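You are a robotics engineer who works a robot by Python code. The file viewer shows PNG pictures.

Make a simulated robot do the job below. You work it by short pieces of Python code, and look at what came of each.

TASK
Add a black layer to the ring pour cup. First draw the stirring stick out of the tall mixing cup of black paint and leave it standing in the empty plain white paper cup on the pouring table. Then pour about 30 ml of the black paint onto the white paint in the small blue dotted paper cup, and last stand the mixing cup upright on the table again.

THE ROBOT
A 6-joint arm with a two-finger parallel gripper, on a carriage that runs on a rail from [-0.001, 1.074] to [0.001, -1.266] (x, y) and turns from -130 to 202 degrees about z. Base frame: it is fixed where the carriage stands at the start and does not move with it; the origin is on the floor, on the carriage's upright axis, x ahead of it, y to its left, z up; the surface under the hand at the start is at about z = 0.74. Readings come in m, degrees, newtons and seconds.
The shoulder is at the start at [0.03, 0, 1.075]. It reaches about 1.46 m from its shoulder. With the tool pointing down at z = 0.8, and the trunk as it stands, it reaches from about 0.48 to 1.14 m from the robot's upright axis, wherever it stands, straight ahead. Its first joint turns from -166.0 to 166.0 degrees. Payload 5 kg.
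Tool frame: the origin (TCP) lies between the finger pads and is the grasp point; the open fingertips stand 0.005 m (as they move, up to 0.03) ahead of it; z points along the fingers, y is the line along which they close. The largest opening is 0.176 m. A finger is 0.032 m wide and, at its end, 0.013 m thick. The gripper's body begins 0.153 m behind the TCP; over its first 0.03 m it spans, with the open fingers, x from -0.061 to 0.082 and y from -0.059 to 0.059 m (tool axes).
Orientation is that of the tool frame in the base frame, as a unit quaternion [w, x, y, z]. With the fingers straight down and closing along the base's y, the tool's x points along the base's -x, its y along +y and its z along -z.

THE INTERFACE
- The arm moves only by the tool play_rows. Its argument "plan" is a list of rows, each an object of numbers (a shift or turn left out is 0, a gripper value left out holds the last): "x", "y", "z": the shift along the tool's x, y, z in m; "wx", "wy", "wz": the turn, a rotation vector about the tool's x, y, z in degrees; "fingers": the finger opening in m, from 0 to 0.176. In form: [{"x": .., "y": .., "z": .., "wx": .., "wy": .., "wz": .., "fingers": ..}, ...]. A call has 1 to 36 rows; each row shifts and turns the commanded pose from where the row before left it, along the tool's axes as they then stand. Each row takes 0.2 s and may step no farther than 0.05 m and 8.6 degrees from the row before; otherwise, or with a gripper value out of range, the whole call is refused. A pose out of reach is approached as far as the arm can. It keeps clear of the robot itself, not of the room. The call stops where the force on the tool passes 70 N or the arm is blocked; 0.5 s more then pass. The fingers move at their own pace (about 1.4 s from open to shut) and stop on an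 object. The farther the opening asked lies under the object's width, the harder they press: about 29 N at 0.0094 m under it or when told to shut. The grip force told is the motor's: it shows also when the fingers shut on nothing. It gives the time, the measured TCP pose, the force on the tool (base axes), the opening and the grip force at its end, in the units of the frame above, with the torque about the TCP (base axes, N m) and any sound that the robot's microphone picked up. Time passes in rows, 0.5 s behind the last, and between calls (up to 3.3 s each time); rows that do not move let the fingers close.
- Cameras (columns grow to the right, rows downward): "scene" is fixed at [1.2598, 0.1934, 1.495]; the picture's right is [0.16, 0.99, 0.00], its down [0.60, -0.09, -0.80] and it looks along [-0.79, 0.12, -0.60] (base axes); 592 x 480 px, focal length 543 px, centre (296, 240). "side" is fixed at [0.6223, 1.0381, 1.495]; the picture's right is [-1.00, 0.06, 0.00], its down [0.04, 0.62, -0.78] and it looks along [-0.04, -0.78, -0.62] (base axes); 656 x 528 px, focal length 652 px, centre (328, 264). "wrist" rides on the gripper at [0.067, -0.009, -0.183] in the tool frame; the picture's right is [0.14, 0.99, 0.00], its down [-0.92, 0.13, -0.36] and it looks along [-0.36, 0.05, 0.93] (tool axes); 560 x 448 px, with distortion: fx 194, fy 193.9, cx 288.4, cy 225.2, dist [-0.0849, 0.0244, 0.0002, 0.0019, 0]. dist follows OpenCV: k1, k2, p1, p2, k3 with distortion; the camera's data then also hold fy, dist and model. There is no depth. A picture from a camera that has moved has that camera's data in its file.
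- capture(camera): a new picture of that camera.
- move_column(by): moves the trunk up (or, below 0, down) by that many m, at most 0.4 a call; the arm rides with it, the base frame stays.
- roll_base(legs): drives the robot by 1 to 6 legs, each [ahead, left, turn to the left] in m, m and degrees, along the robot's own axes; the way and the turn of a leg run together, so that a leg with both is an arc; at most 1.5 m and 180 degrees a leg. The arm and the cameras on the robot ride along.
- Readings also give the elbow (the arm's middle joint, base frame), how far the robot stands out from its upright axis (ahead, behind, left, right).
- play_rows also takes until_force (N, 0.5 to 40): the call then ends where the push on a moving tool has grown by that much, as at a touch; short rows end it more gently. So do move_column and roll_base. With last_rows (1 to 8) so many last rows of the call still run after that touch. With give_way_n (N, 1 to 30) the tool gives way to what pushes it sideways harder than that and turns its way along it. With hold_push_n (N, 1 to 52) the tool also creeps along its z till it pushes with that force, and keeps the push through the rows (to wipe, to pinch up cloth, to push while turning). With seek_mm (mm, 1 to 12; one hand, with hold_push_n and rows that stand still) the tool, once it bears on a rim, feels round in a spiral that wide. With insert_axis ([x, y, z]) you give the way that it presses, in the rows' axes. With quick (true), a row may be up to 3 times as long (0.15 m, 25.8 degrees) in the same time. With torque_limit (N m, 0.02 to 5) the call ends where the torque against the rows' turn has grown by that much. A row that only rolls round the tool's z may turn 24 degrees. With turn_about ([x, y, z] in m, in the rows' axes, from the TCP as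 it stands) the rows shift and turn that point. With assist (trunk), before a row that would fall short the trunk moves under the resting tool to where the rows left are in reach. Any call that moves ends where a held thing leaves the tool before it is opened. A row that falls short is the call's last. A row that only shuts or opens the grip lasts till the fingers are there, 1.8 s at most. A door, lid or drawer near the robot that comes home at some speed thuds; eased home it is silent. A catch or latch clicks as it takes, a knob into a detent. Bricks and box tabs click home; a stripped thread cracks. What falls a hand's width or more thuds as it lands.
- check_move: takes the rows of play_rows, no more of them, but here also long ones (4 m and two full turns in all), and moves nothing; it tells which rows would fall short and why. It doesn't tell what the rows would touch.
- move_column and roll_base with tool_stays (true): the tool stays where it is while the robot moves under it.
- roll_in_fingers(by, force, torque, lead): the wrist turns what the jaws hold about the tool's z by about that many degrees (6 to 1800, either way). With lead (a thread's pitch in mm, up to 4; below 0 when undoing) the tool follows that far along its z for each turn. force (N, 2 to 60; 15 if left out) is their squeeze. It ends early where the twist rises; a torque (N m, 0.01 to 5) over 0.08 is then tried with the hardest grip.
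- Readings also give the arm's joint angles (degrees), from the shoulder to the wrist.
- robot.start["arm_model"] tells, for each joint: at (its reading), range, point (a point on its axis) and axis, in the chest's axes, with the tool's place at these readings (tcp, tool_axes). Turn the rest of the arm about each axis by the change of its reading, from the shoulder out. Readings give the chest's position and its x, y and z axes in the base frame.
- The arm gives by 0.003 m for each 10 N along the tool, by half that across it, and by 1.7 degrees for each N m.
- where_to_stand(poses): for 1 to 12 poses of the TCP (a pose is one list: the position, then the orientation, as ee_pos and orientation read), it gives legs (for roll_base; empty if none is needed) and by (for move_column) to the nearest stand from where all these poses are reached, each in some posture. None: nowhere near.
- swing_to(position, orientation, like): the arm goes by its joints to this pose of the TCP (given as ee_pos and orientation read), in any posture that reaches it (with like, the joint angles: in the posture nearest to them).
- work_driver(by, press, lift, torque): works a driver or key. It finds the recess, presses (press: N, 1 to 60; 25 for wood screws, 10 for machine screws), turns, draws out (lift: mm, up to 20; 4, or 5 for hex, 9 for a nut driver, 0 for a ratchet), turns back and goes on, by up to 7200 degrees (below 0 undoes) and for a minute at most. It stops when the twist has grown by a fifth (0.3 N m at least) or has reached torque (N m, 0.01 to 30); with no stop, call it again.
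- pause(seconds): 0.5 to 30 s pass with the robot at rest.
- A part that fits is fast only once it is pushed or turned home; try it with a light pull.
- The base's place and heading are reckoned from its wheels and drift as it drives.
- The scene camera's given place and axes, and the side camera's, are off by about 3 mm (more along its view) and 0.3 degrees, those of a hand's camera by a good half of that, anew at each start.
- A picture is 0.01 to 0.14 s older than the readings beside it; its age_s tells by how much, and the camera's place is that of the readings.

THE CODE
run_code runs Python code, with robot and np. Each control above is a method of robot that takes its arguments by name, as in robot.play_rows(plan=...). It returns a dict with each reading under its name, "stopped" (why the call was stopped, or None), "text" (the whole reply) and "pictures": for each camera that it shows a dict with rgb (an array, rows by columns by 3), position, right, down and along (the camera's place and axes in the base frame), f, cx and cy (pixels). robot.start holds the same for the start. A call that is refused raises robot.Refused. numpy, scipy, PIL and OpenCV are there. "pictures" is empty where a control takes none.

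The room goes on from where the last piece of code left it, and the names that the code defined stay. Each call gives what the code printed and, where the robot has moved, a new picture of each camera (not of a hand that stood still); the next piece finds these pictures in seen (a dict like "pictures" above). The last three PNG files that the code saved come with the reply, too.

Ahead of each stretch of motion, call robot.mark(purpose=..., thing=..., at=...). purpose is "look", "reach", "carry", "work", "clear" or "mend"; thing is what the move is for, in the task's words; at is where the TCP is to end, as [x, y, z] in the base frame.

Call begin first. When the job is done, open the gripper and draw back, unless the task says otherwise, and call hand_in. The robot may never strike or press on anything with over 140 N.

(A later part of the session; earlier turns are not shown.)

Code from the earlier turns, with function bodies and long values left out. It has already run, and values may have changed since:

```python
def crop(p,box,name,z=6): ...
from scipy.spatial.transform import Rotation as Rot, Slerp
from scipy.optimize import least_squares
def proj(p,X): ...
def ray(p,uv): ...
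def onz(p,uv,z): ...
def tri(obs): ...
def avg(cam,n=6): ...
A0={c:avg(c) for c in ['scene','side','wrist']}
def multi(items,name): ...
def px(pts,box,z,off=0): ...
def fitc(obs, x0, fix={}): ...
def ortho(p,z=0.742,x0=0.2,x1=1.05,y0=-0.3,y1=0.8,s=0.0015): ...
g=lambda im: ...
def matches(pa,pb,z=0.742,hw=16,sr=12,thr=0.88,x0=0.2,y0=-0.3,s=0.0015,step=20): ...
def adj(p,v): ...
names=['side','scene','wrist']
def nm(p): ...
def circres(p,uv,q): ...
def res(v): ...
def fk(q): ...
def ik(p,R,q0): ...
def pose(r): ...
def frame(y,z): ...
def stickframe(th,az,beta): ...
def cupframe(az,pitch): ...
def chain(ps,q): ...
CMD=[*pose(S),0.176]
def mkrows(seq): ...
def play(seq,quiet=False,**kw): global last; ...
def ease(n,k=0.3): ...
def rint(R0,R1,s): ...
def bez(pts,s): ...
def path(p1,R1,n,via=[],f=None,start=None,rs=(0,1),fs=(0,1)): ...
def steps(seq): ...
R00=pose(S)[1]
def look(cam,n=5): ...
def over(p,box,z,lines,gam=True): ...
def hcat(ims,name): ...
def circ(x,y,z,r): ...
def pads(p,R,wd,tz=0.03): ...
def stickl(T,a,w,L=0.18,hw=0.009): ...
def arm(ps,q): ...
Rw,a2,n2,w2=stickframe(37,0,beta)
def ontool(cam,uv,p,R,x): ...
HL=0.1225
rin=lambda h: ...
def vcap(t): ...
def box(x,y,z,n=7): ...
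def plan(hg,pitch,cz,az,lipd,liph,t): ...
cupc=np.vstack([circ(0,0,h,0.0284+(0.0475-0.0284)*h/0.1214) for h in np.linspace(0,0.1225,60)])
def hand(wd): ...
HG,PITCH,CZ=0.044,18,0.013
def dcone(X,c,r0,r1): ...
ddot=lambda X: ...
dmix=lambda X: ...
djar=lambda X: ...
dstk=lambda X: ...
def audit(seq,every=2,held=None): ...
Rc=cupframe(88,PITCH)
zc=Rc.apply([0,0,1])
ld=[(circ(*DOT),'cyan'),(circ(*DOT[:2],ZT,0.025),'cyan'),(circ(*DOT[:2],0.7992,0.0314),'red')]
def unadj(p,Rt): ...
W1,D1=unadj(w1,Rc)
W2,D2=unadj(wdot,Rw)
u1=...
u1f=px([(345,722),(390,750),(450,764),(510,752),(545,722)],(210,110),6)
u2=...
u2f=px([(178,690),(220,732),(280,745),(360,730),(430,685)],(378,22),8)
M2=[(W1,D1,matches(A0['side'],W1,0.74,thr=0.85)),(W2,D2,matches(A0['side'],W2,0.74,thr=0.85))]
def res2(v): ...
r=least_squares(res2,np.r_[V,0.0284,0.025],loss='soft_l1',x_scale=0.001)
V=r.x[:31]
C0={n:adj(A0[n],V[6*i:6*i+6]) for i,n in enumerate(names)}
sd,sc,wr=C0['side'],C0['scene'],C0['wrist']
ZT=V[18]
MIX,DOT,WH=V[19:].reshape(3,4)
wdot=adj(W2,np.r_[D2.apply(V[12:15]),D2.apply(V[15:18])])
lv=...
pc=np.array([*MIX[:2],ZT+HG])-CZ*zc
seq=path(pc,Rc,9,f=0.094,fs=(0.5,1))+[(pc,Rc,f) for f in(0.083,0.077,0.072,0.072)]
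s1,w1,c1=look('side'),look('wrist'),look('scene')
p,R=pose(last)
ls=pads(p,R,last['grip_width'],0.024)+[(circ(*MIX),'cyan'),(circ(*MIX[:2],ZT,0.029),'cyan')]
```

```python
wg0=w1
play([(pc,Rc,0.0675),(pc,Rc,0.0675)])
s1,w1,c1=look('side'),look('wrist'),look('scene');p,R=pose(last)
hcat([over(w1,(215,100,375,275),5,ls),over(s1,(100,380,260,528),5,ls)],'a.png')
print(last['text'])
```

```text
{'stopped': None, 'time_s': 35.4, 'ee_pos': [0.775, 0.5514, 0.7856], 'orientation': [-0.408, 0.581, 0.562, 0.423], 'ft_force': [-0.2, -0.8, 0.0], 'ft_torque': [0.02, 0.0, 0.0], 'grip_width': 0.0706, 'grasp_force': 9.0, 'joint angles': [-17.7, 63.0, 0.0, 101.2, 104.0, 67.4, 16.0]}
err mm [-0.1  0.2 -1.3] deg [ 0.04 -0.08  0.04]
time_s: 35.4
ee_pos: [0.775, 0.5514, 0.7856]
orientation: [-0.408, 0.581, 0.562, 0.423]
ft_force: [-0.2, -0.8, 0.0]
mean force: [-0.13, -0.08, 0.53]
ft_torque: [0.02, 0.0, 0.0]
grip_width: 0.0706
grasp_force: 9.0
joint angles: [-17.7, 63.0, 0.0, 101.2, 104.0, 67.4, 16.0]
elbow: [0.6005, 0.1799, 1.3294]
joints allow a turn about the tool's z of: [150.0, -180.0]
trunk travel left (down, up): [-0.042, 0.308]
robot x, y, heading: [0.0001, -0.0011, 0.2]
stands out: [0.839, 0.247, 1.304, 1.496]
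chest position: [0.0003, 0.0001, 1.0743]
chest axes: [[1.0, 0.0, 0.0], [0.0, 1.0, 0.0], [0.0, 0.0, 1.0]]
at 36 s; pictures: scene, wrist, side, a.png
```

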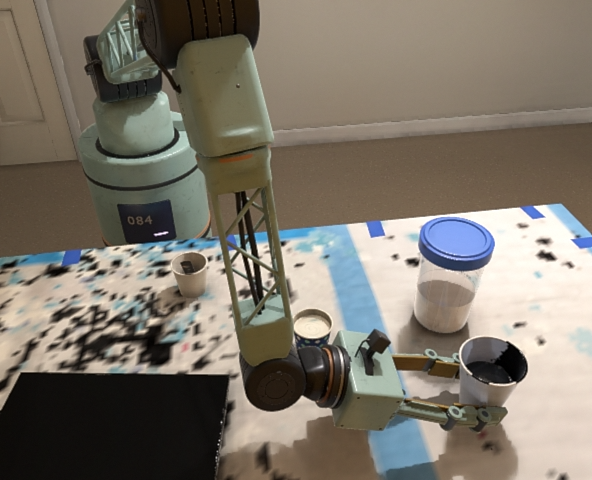

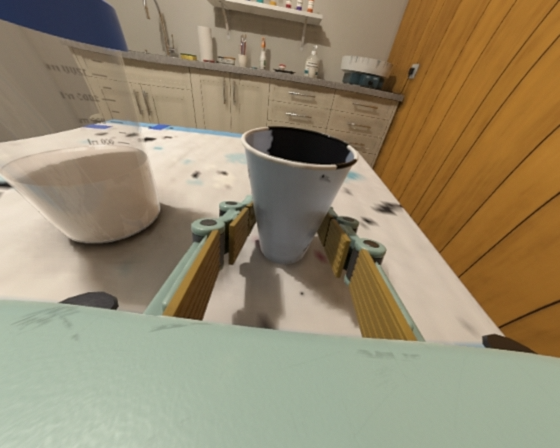

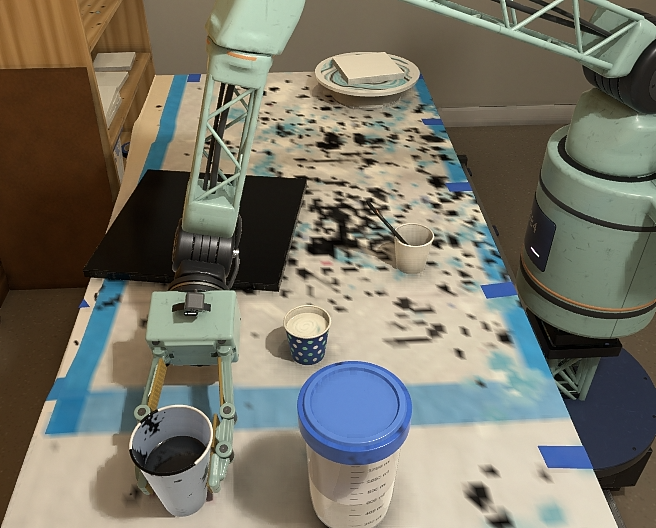

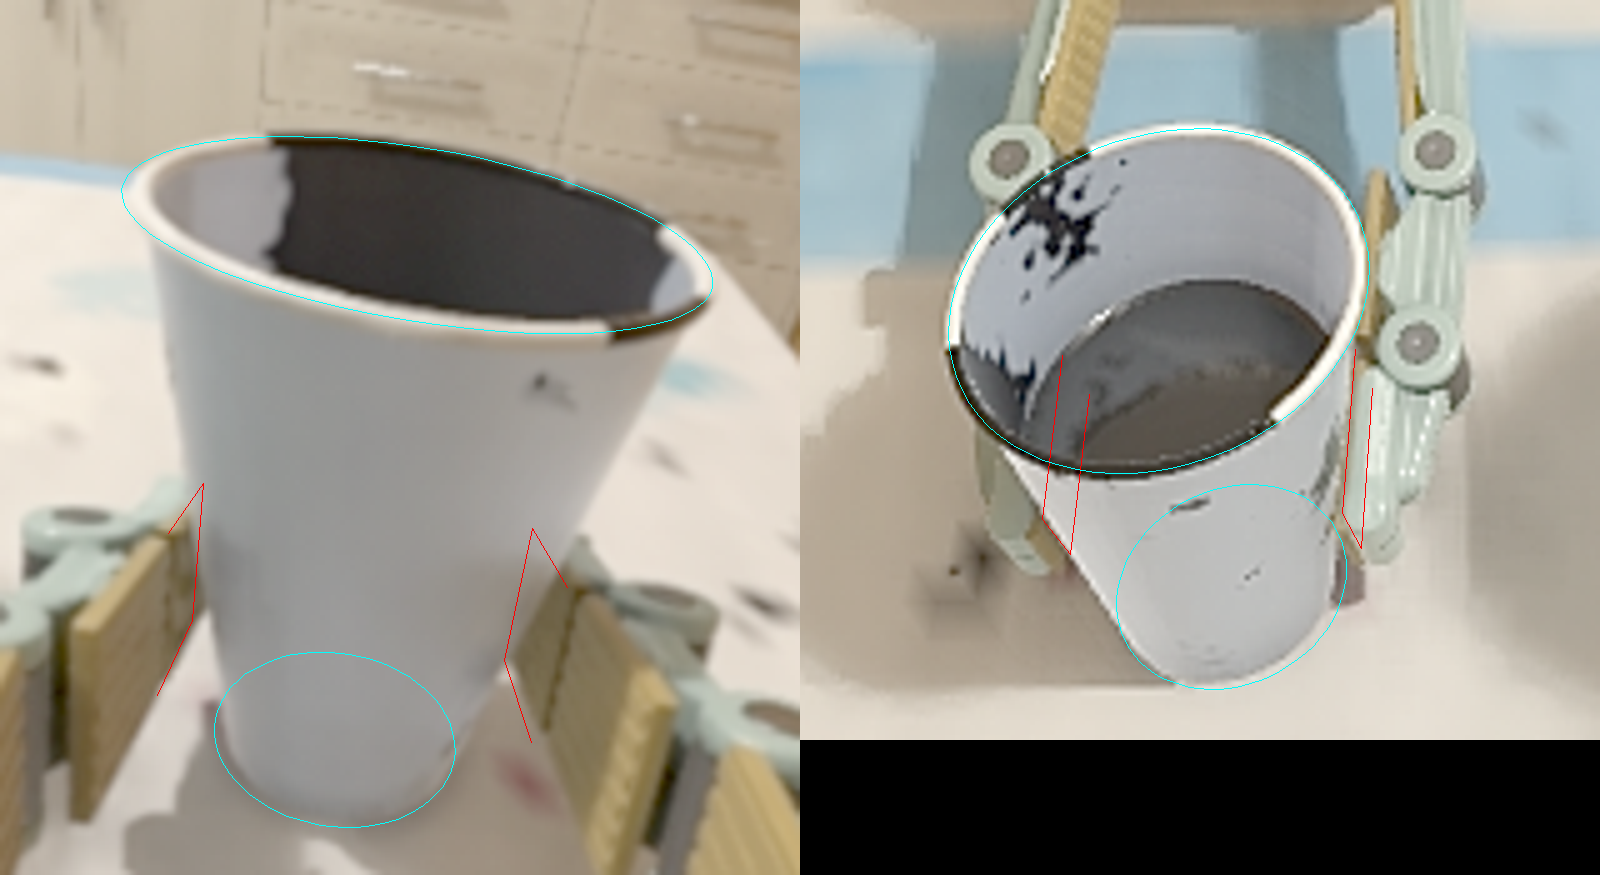

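```python
wg=w1;pG,RG=pose(last)
baseT=Rc.inv().apply(np.array([*MIX[:2],ZT])-pG)   # cup foot centre in the tool frame
HR=MIX[2]-ZT;RL=0.047
def pour(t,lipd,liph,az=95,side=0):
    R0=cupframe(az,PITCH);f=np.array([np.cos(np.radians(az)),np.sin(np.radians(az)),0]);d=np.array([-f[1],f[0],0])
    Q=Rot.from_rotvec(-np.radians(t)*f);lip=np.array([DOT[0],DOT[1],DOT[2]+liph])-lipd*d+side*f
    base=lip-Q.apply(RL*d+[0,0,HR]);Rt=Q*R0;return base-Rt.apply(baseT),Rt
cupT=baseT+Rc.inv().apply(cupc);rimT=baseT+Rc.inv().apply(circ(0,0,HR,0.048)*[0.975,1.015,1]);footT=baseT+Rc.inv().apply(circ(0,0,0,0.029))
robot.mark(purpose='carry',thing='mixing cup',at=pour(40,0.02,0.036)[0].tolist())
play(path(pc+[0,-0.008,0.028],Rc,6,via=[pc+[0,0,0.018]]))
def show(n=5):
    global s1,w1,c1,p,R
    s1,w1,c1=look('side',n),look('wrist',n),look('scene',n);p,R=pose(last)
    return [(p+R.apply(rimT),'cyan'),(p+R.apply(footT),'cyan')]
ls=show()
hcat([over(w1,(215,100,375,275),5,ls),over(s1,(100,360,260,528),5,ls)],'a.png')
```

```text
{'stopped': None, 'time_s': 37.6, 'ee_pos': [0.7738, 0.5429, 0.815], 'orientation': [-0.408, 0.581, 0.564, 0.422], 'ft_force': [0.0, 1.1, -3.0], 'ft_torque': [-0.07, 0.01, -0.05], 'grip_width': 0.0706, 'grasp_force': 8.2, 'joint angles': [-17.1, 60.6, 0.0, 102.6, 103.1, 67.2, 17.2]}
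err mm [-1.3 -0.3  0.1] deg [-0.13 -0.11  0.22]
at 38 s; pictures: scene, wrist, side, a.png
```

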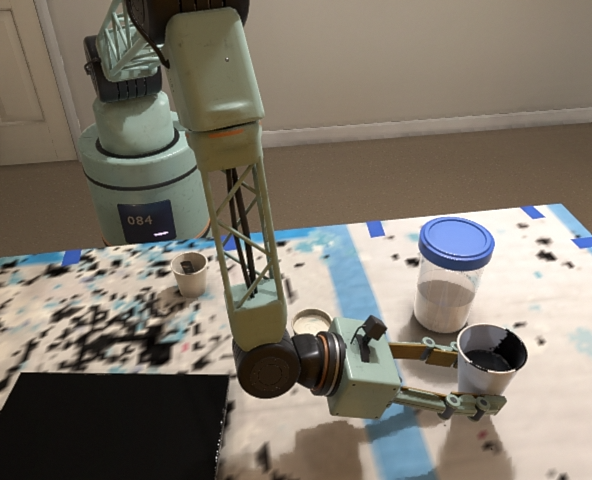

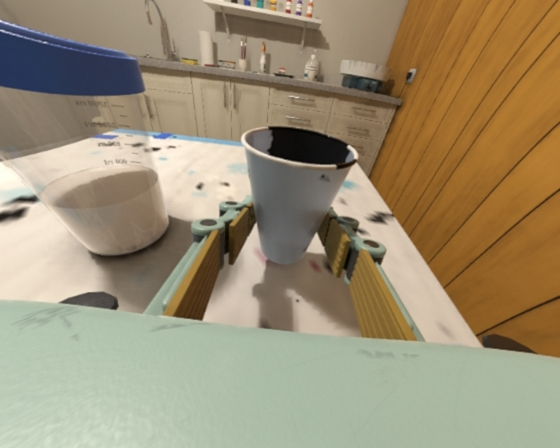

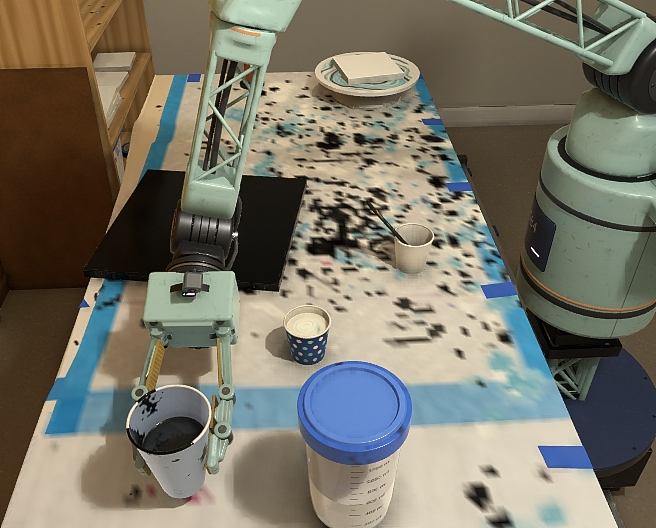

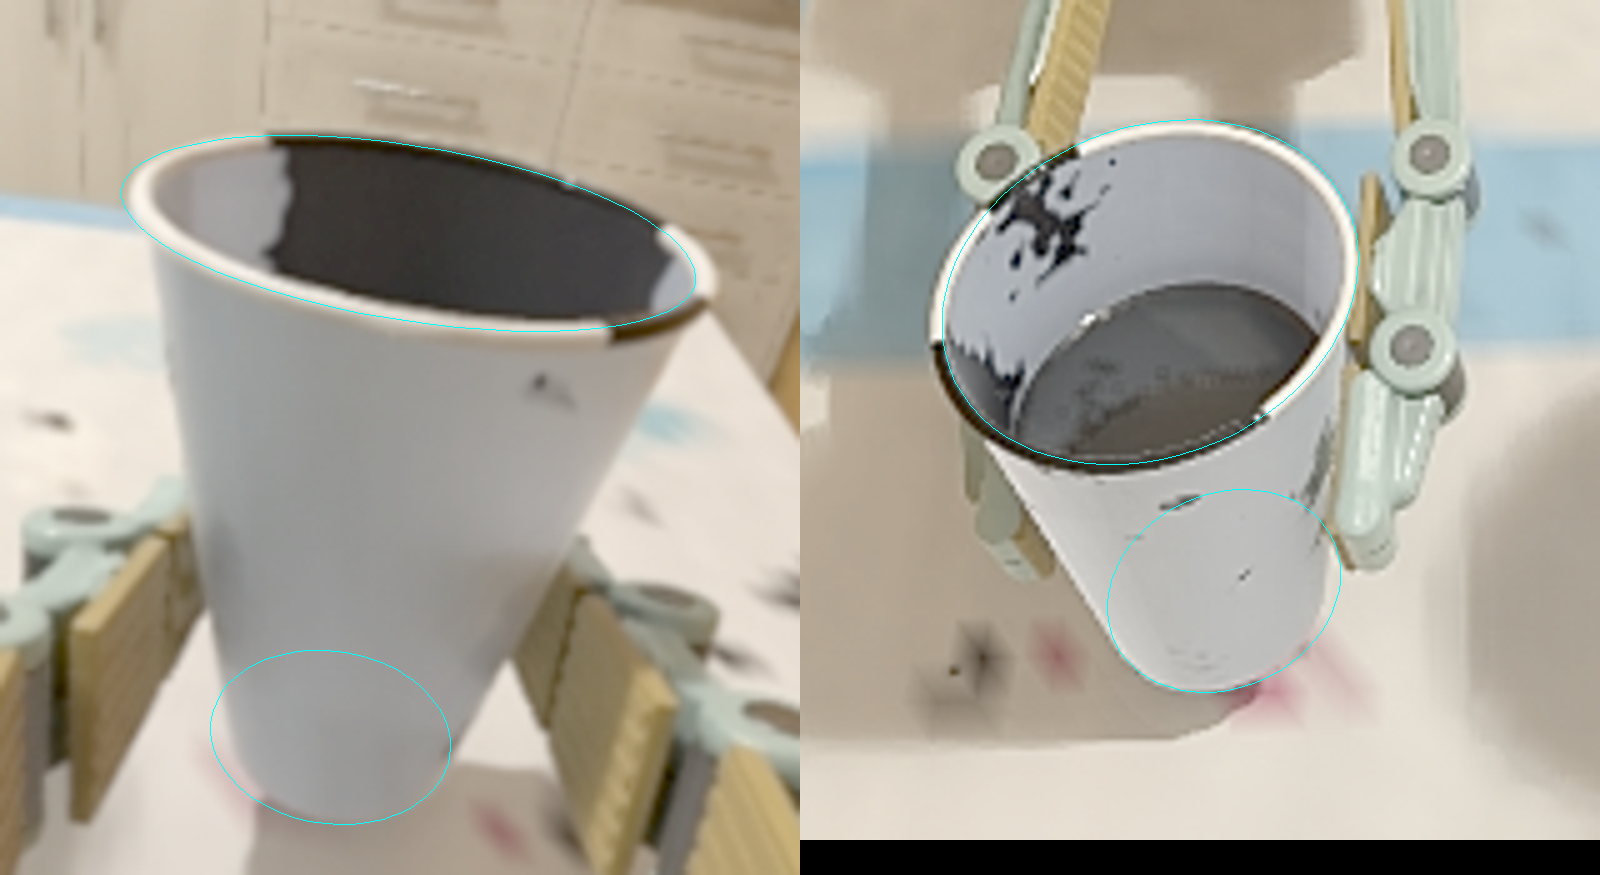

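```python
sh=Rc.inv().apply([0.0012,0,-0.0006]);baseT=baseT+sh;cupT=cupT+sh;rimT=rimT+sh;footT=footT+sh
sched=lambda t:(np.interp(t,[20,38,46,52],[0.045,0.021,0.013,0.010]),np.interp(t,[20,38,46,52],[0.06,0.04,0.029,0.026]))
PP=lambda t:pour(t,*sched(t))
for t in[20,30,38,42,46,49,52,56]:
    p_,R_=PP(t);H=p_+R_.apply(hand(0.074));Cc=p_+R_.apply(cupT)
    print(t,p_.round(3),'hand-dot %.4f cup-dot %.4f minz hand %.3f over canvas %.3f cup %.3f stick %.3f'%(ddot(H),ddot(Cc),H[:,2].min(),H[H[:,1]<0.19][:,2].min(),Cc[:,2].min(),dstk(H)))
p38,R38=PP(38)
ss=ease(24,0.35);seq=[]
for s in ss:
    u=np.clip((s-0.4)/0.6,0,1);t=38*u**1.6
    seq.append((bez([CMD[0],[0.77,0.43,0.84],p38+[0.04,0.0,0.006],p38],s),pour(t,0,0,88+7*s)[1],None))
print(steps(seq));CMD[2]=0.074;audit(seq,held=cupT);CMD[2]=0.0675
print(robot.check_move(plan=mkrows(seq+[(*PP(t),None) for t in(44,50,56,60)]))['text'])
```

```text
20 [0.725 0.319 0.814] hand-dot 0.0139 cup-dot 0.0353 minz hand 0.775 over canvas 0.784 cup 0.761 stick 0.140
30 [0.72  0.319 0.816] hand-dot 0.0111 cup-dot 0.0256 minz hand 0.771 over canvas 0.777 cup 0.762 stick 0.111
38 [0.714 0.318 0.818] hand-dot 0.0094 cup-dot 0.0171 minz hand 0.769 over canvas 0.773 cup 0.764 stick 0.090
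42 [0.712 0.318 0.819] hand-dot 0.0097 cup-dot 0.0129 minz hand 0.766 over canvas 0.771 cup 0.765 stick 0.081
46 [0.709 0.318 0.819] hand-dot 0.0099 cup-dot 0.0086 minz hand 0.764 over canvas 0.769 cup 0.767 stick 0.074
49 [0.709 0.318 0.822] hand-dot 0.0108 cup-dot 0.0083 minz hand 0.765 over canvas 0.770 cup 0.770 stick 0.071
52 [0.708 0.318 0.825] hand-dot 0.0117 cup-dot 0.0081 minz hand 0.766 over canvas 0.772 cup 0.774 stick 0.068
56 [0.708 0.318 0.831] hand-dot 0.0142 cup-dot 0.0105 minz hand 0.770 over canvas 0.776 cup 0.782 stick 0.067
(np.float64(0.0201), np.float64(4.5))
0 [0.775 0.542 0.815] f 0.074 stick 0.203 dot 0.063 mix -0.014 jar 0.088 minz 0.768 [-17.  61.   0. 103. 103.  67.  17.]
2 [0.775 0.532 0.817] f 0.074 stick 0.201 dot 0.063 mix -0.025 jar 0.091 minz 0.770 [-16.  60.   0. 103. 102.  68.  17.]
4 [0.773 0.511 0.821] f 0.074 stick 0.201 dot 0.064 mix -0.045 jar 0.098 minz 0.774 [-15.  60.   0. 104. 100.  68.  17.]
6 [0.771 0.481 0.825] f 0.074 stick 0.203 dot 0.063 mix -0.018 jar 0.107 minz 0.778 [-13.  59.   0. 105.  98.  69.  17.]
8 [0.767 0.442 0.828] f 0.074 stick 0.204 dot 0.069 mix 0.020 jar 0.122 minz 0.781 [-10.  59.   0. 106.  94.  70.  16.]
10 [0.761 0.405 0.829] f 0.074 stick 0.202 dot 0.054 mix 0.057 jar 0.142 minz 0.781 [ -7.  59.   0. 107.  91.  71.  15.]
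12 [0.754 0.373 0.827] f 0.074 stick 0.193 dot 0.046 mix 0.090 jar 0.154 minz 0.778 [ -4.  58.   0. 108.  90.  72.   9.]
14 [0.745 0.347 0.825] f 0.074 stick 0.173 dot 0.034 mix 0.118 jar 0.163 minz 0.773 [ -2.  58.   0. 111.  90.  72.  -1.]
16 [0.734 0.329 0.822] f 0.074 stick 0.145 dot 0.022 mix 0.140 jar 0.167 minz 0.768 [ -1.  58.   0. 114.  91.  73. -13.]
18 [0.725 0.321 0.82 ] f 0.074 stick 0.117 dot 0.014 mix 0.152 jar 0.166 minz 0.766 [ -0.  59.   0. 116.  93.  74. -24.]
20 [0.718 0.319 0.819] f 0.074 stick 0.099 dot 0.011 mix 0.158 jar 0.164 minz 0.765 [  0.  59.   0. 117.  95.  75. -32.]
22 [0.714 0.318 0.818] f 0.074 stick 0.091 dot 0.010 mix 0.160 jar 0.162 minz 0.764 [  0.  59.   0. 118.  95.  76. -36.]
23 [0.714 0.318 0.818] f 0.074 stick 0.090 dot 0.009 mix 0.161 jar 0.162 minz 0.764 [  0.  59.   0. 118.  95.  76. -37.]
every row is in reach
at 38 s; pictures: scene, wrist, side
```

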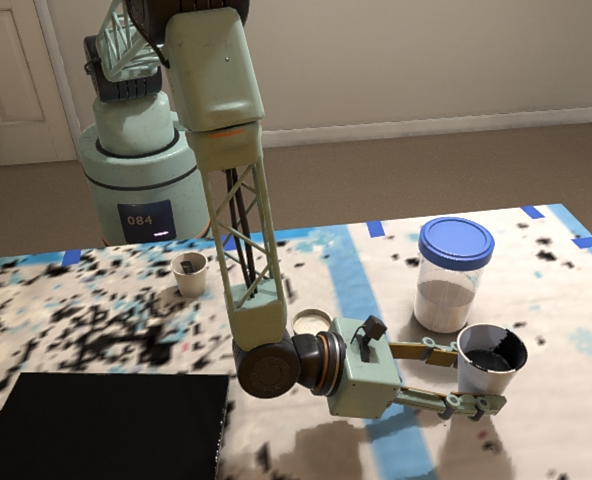

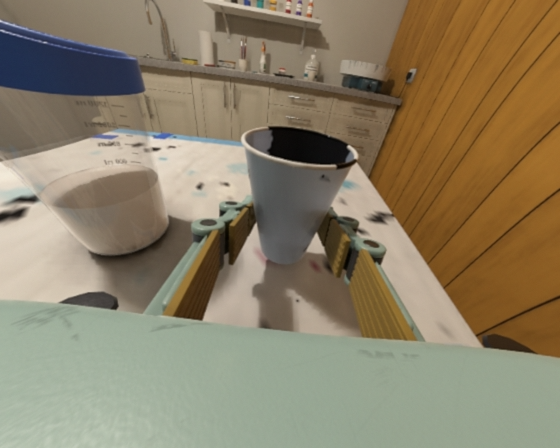

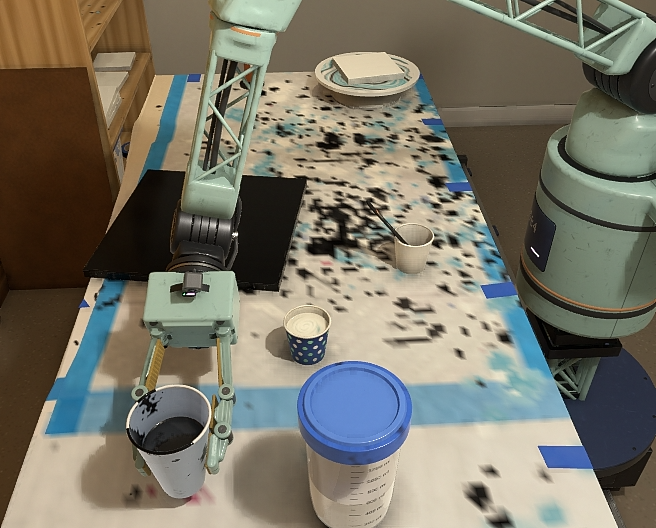

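```python
robot.mark(purpose='carry',thing='mixing cup',at=p38.tolist())
play(seq)
ls=show()
ld=[(circ(*DOT),'lime'),(circ(*DOT[:2],0.7968,0.031),'red')]
hcat([over(w1,(150,60,375,275),4,ls+ld),over(s1,(215,255,345,385),6,ls+ld)],'a.png')
hcat([over(c1,(250,270,380,400),6,ls+ld)],'b.png')
```

```text
{'stopped': None, 'time_s': 43.1, 'ee_pos': [0.7138, 0.3175, 0.818], 'orientation': [-0.233, 0.374, 0.694, 0.57], 'ft_force': [-0.5, -0.6, -3.1], 'ft_torque': [0.0, -0.03, 0.01], 'grip_width': 0.0706, 'grasp_force': 8.6, 'joint angles': [0.3, 59.4, 0.0, 117.8, 95.1, 75.7, -36.6]}
err mm [-0.2 -0.8 -0.2] deg [ 0.08 -0.05  0.24]
at 44 s; pictures: scene, wrist, side, a.png, b.png
```

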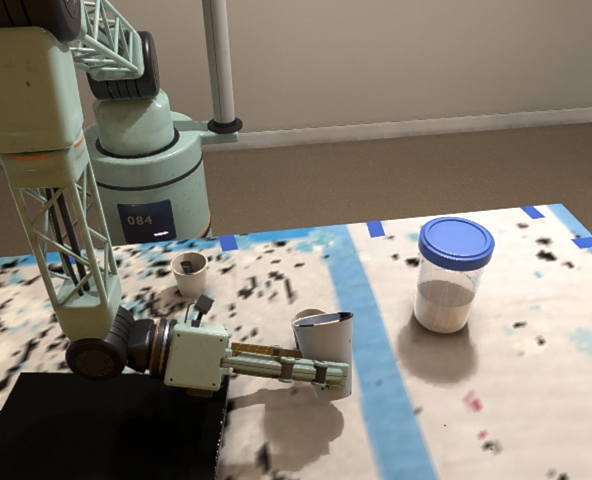

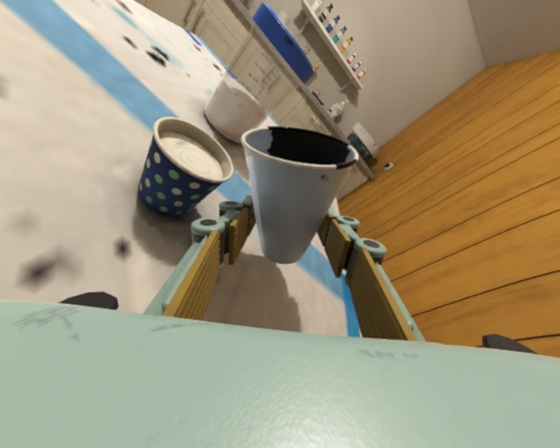

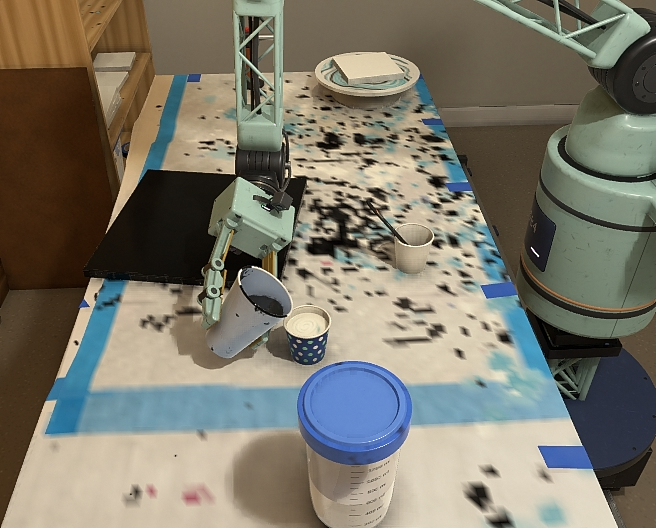

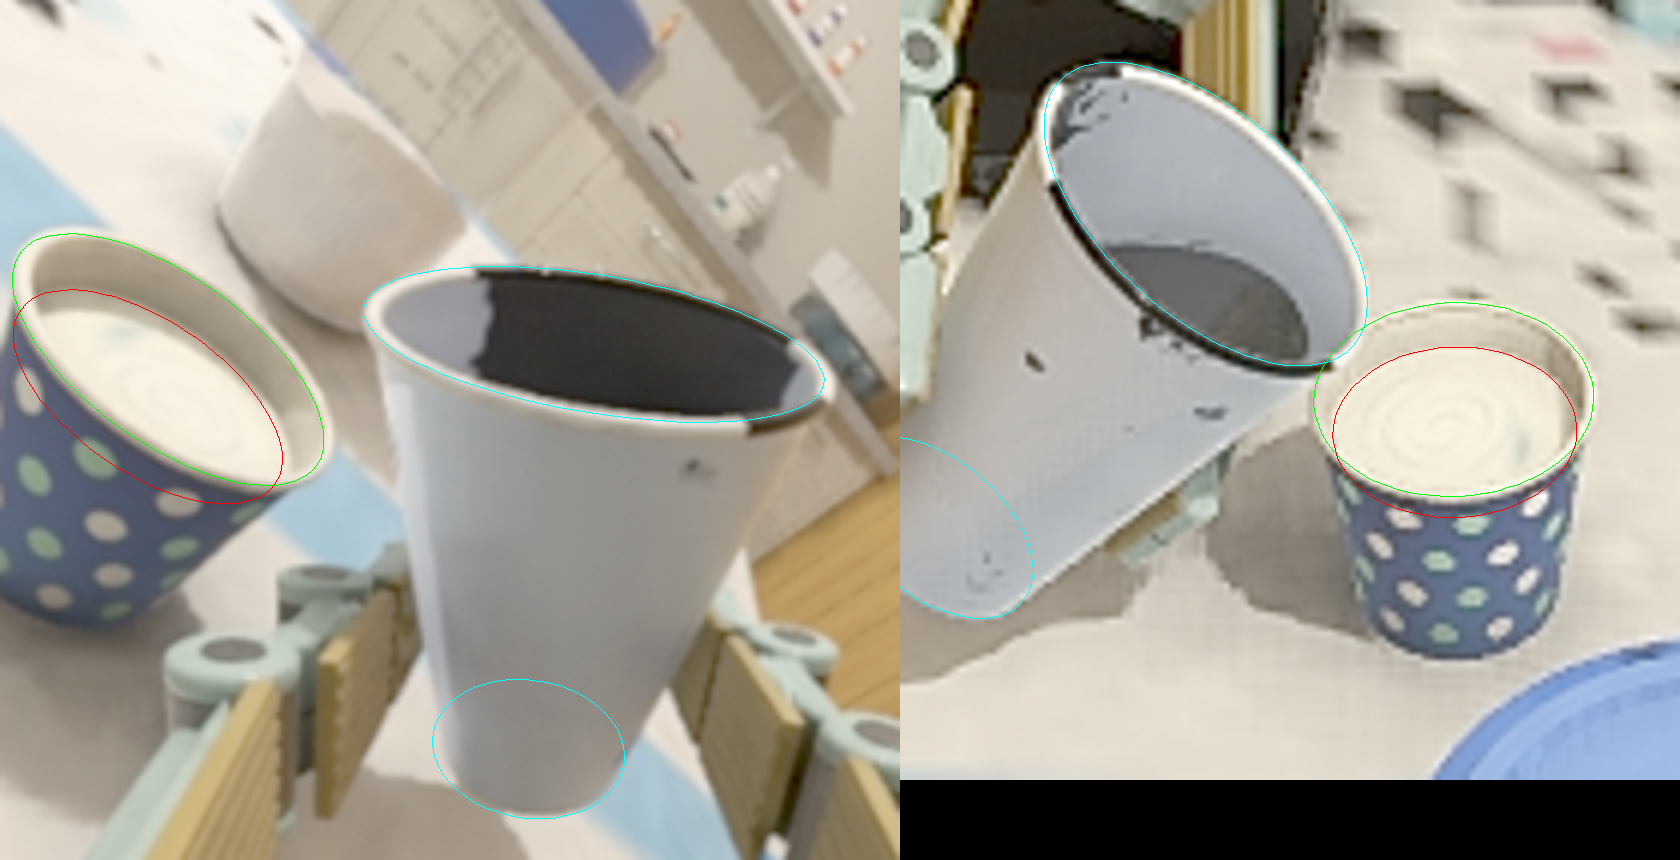

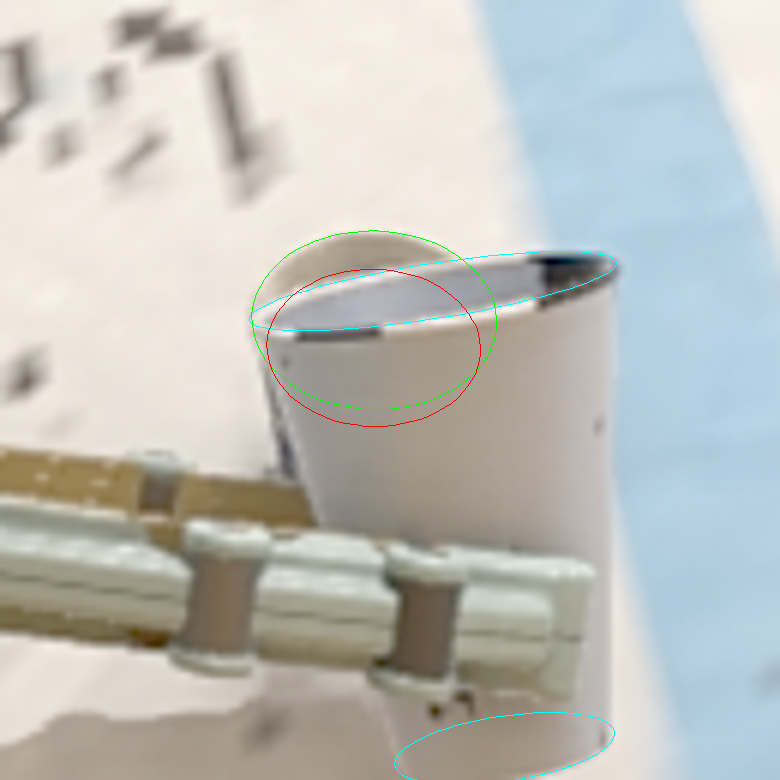

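```python
w38,s38=w1,s1
l2=[(circ(*DOT),'lime'),(circ(*DOT[:2],0.794,0.032),'red')]
hcat([over(w1,(145,110,240,195),9,[],False),over(s1,(278,298,338,348),12,[],False)],'a.png')
hcat([over(w1,(145,110,240,195),9,l2,False),over(s1,(278,298,338,348),12,l2,False)],'b.png')
```

```text
at 44 s; pictures: a.png, b.png
```

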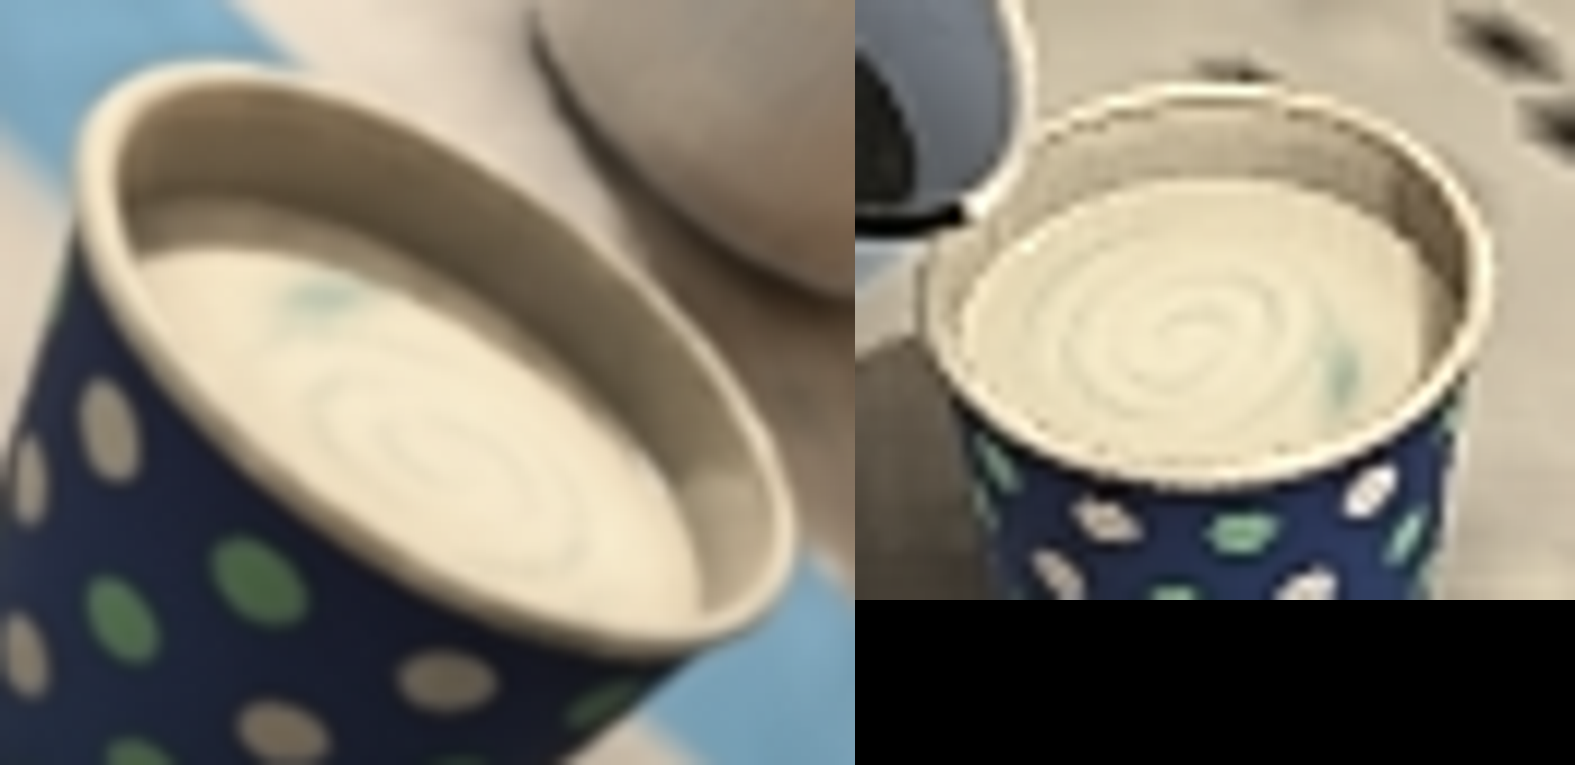

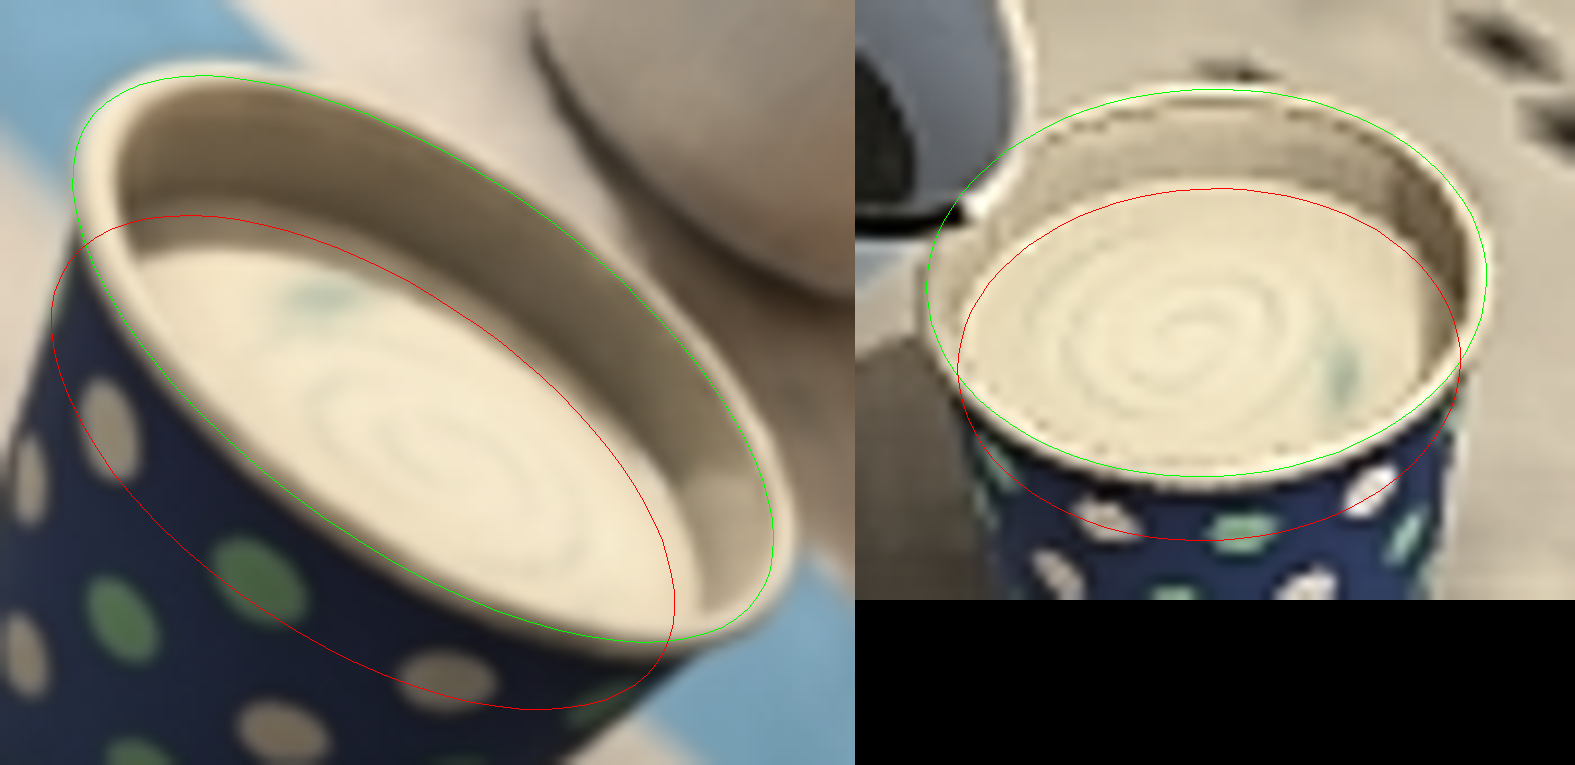

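```python
from scipy.optimize import brentq
rdot=lambda z:0.0331-0.135*(DOT[2]-z)
def dlevel(cam,lv,rim=None):
    c=DOT if rim is None else fitc([(cam,rim)],DOT,{3:DOT[3]})[0]
    dz=c[2]-DOT[2]
    r=least_squares(lambda v:circres(cam,lv,np.array([c[0],c[1],v[0]+dz,rdot(v[0])])),[0.8]);return r.x[0].round(5),np.sqrt(np.mean(r.fun**2)).round(2),c
bx=(145,110)
print(dlevel(w1,px([(135,207),(220,195),(310,215),(400,255),(500,325),(600,415),(665,495),(700,590)],bx,9),px([(95,170),(125,100),(220,72),(350,100),(500,180),(630,290),(730,410),(780,530),(750,605),(660,645),(540,622),(400,560),(260,460),(150,340),(108,255)],bx,9)))
print(dlevel(s1,px([(965,320),(1000,255),(1060,212),(1130,186),(1210,176),(1290,185),(1360,210),(1420,255)],(278,298),12,855)))
def cupcoords(X,p,R): return Rc.apply(R.inv().apply(X-p)-baseT)
def mlevel(cam,lv,p,R):
    def f(v):
        c=cupcoords(onz(cam,lv,v[0]),p,R);return (np.hypot(c[:,0]/0.975,c[:,1]/1.015)-rin(c[:,2]))*1000
    r=least_squares(f,[p[2]+0.02]);return r.x[0],r.fun.round(1)
gg=box((-.047,.047),(-.047,.047),(0.005,0.1225),120);dv=(0.094/119)**2*0.1175/119;gg=gg[np.hypot(gg[:,0]/0.975,gg[:,1]/1.015)<rin(gg[:,2])];ggT=baseT+Rc.inv().apply(gg)
vol=lambda z,p,R:((p+R.apply(ggT))[:,2]<z).sum()*dv*1e6
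lipT=baseT+Rc.inv().apply(circ(0,0,HL,rin(HL))*[0.975,1.015,1])
zl,e=mlevel(s1,px([(1105,245),(1160,244),(1230,256),(1280,288),(1305,325),(1307,350)],(215,255),6,900),p,R)
print(zl,e,'vol',vol(zl,p,R),'lip',(p+R.apply(lipT))[:,2].min())
for t in range(44,56): p_,R_=PP(t);print(t,round(vol((p_+R_.apply(lipT))[:,2].min(),p_,R_)),end='; ')
```

```text
(np.float64(0.79632), np.float64(0.96), array([0.611 , 0.3231, 0.8083, 0.0353]))
(np.float64(0.79678), np.float64(0.1), array([0.61069606, 0.32151283, 0.80850886, 0.03529664]))
0.8367475026803093 [-0.4 -0.3  0.3 -0.3  0.4  1. ] vol 221.63410531587823 lip 0.850706933955932
44 271; 45 264; 46 258; 47 251; 48 244; 49 237; 50 230; 51 223; 52 215; 53 208; 54 200; 55 192;
at 44 s; pictures: none, as the robot has not moved
```

```python
TILT=38
def tilt(t,n,hold=0):
    global TILT
    seq=[(*PP(TILT+(t-TILT)*s),None) for s in ease(n)];seq+=[seq[-1]]*hold;TILT=t
    r=play(seq);print('mean force',r.get('mean force'))
def view():
    ls=show();u=R.apply(Rc.inv().apply([0,0,1]));print('tilt',np.degrees(np.arccos(u[2])).round(2))
    hcat([over(w1,(165,100,295,200),7,[],False),over(s1,(255,275,340,360),8,[],False)],'a.png')
robot.mark(purpose='work',thing='black paint',at=PP(53)[0].tolist())
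tilt(47,7,hold=10);view()
```

```text
{'stopped': None, 'time_s': 47.1, 'ee_pos': [0.7096, 0.3171, 0.818], 'orientation': [-0.178, 0.327, 0.705, 0.603], 'ft_force': [0.5, -0.2, -3.3], 'ft_torque': [-0.04, -0.05, 0.01], 'grip_width': 0.0706, 'grasp_force': 8.5, 'joint angles': [0.4, 60.2, 0.0, 119.6, 98.0, 77.9, -48.5]}
err mm [ 0.3 -0.8 -1.9] deg [ 0.08 -0.25 -0.02]
mean force [-0.05, 0.21, -2.82]
tilt 47.25
at 48 s; pictures: scene, wrist, side, a.png
```

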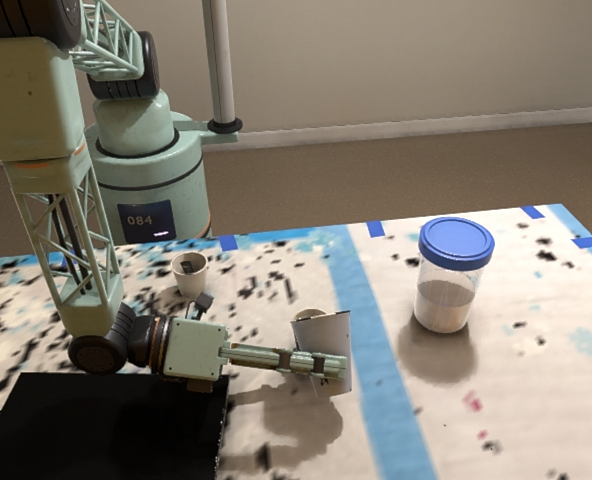

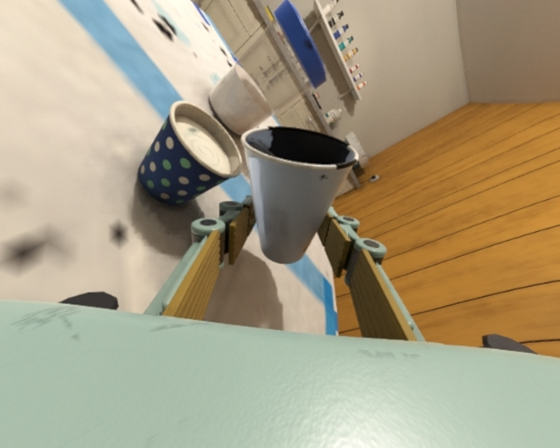

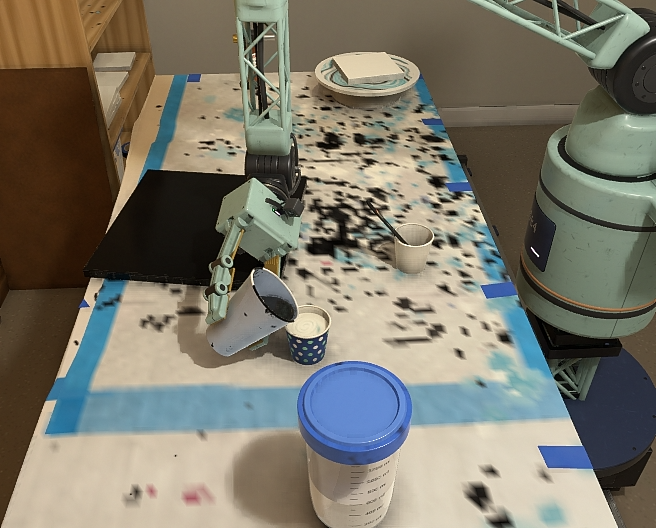

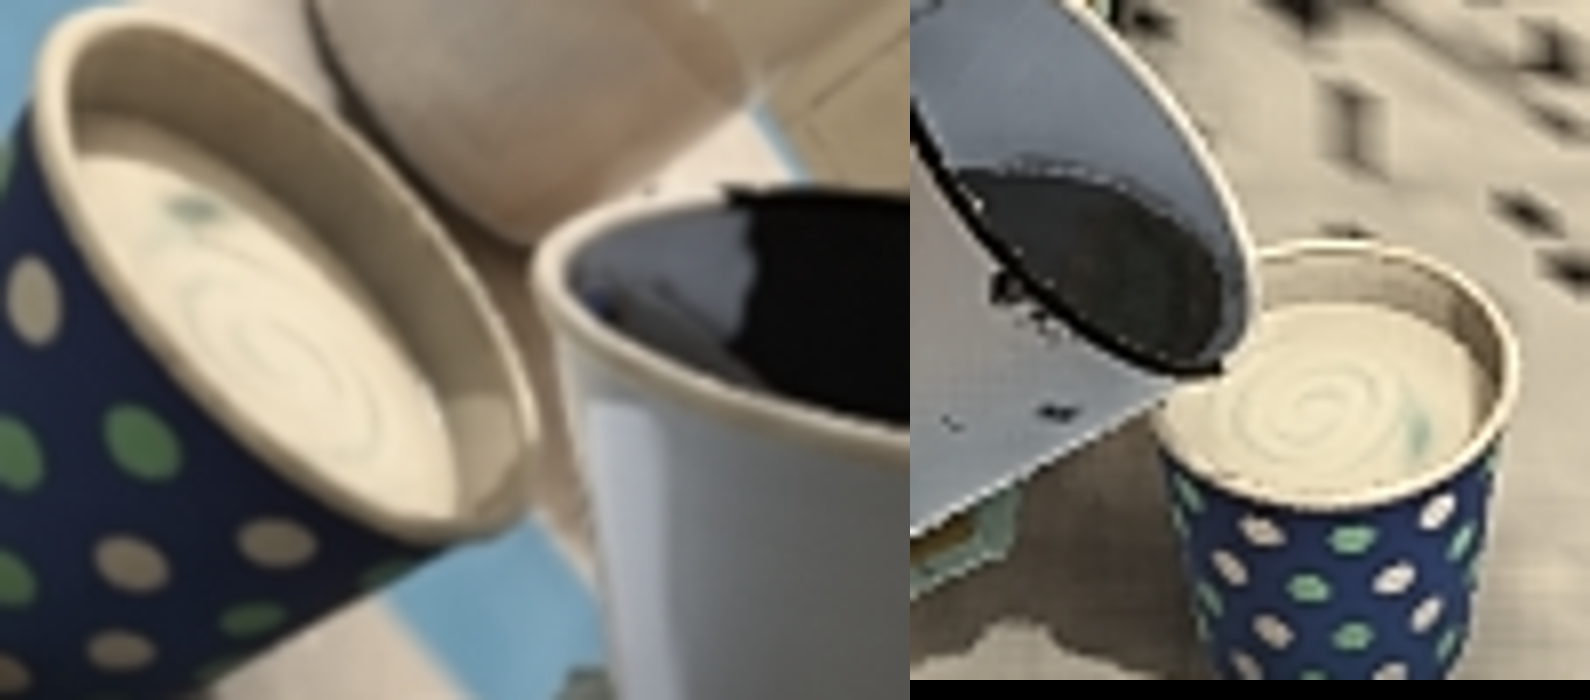

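```python
sched=lambda t:(np.interp(t,[20,38,46,47,52,56],[0.045,0.021,0.013,0.0125,0.008,0.007]),np.interp(t,[20,38,46,47,52,56],[0.06,0.04,0.029,0.0285,0.028,0.026]))
tilt(51,5,hold=4);view()
```

```text
{'stopped': None, 'time_s': 52.9, 'ee_pos': [0.7068, 0.3172, 0.8251], 'orientation': [-0.154, 0.306, 0.71, 0.615], 'ft_force': [0.8, 0.0, -3.1], 'ft_torque': [-0.05, -0.01, -0.03], 'grip_width': 0.0706, 'grasp_force': 9.1, 'joint angles': [0.4, 59.9, 0.0, 120.7, 99.0, 78.9, -53.3]}
err mm [ 0.2 -0.5 -0.4] deg [-0.12 -0.21 -0.04]
mean force [0.01, 0.08, -2.86]
tilt 51.2
at 54 s; pictures: scene, wrist, side, a.png
```

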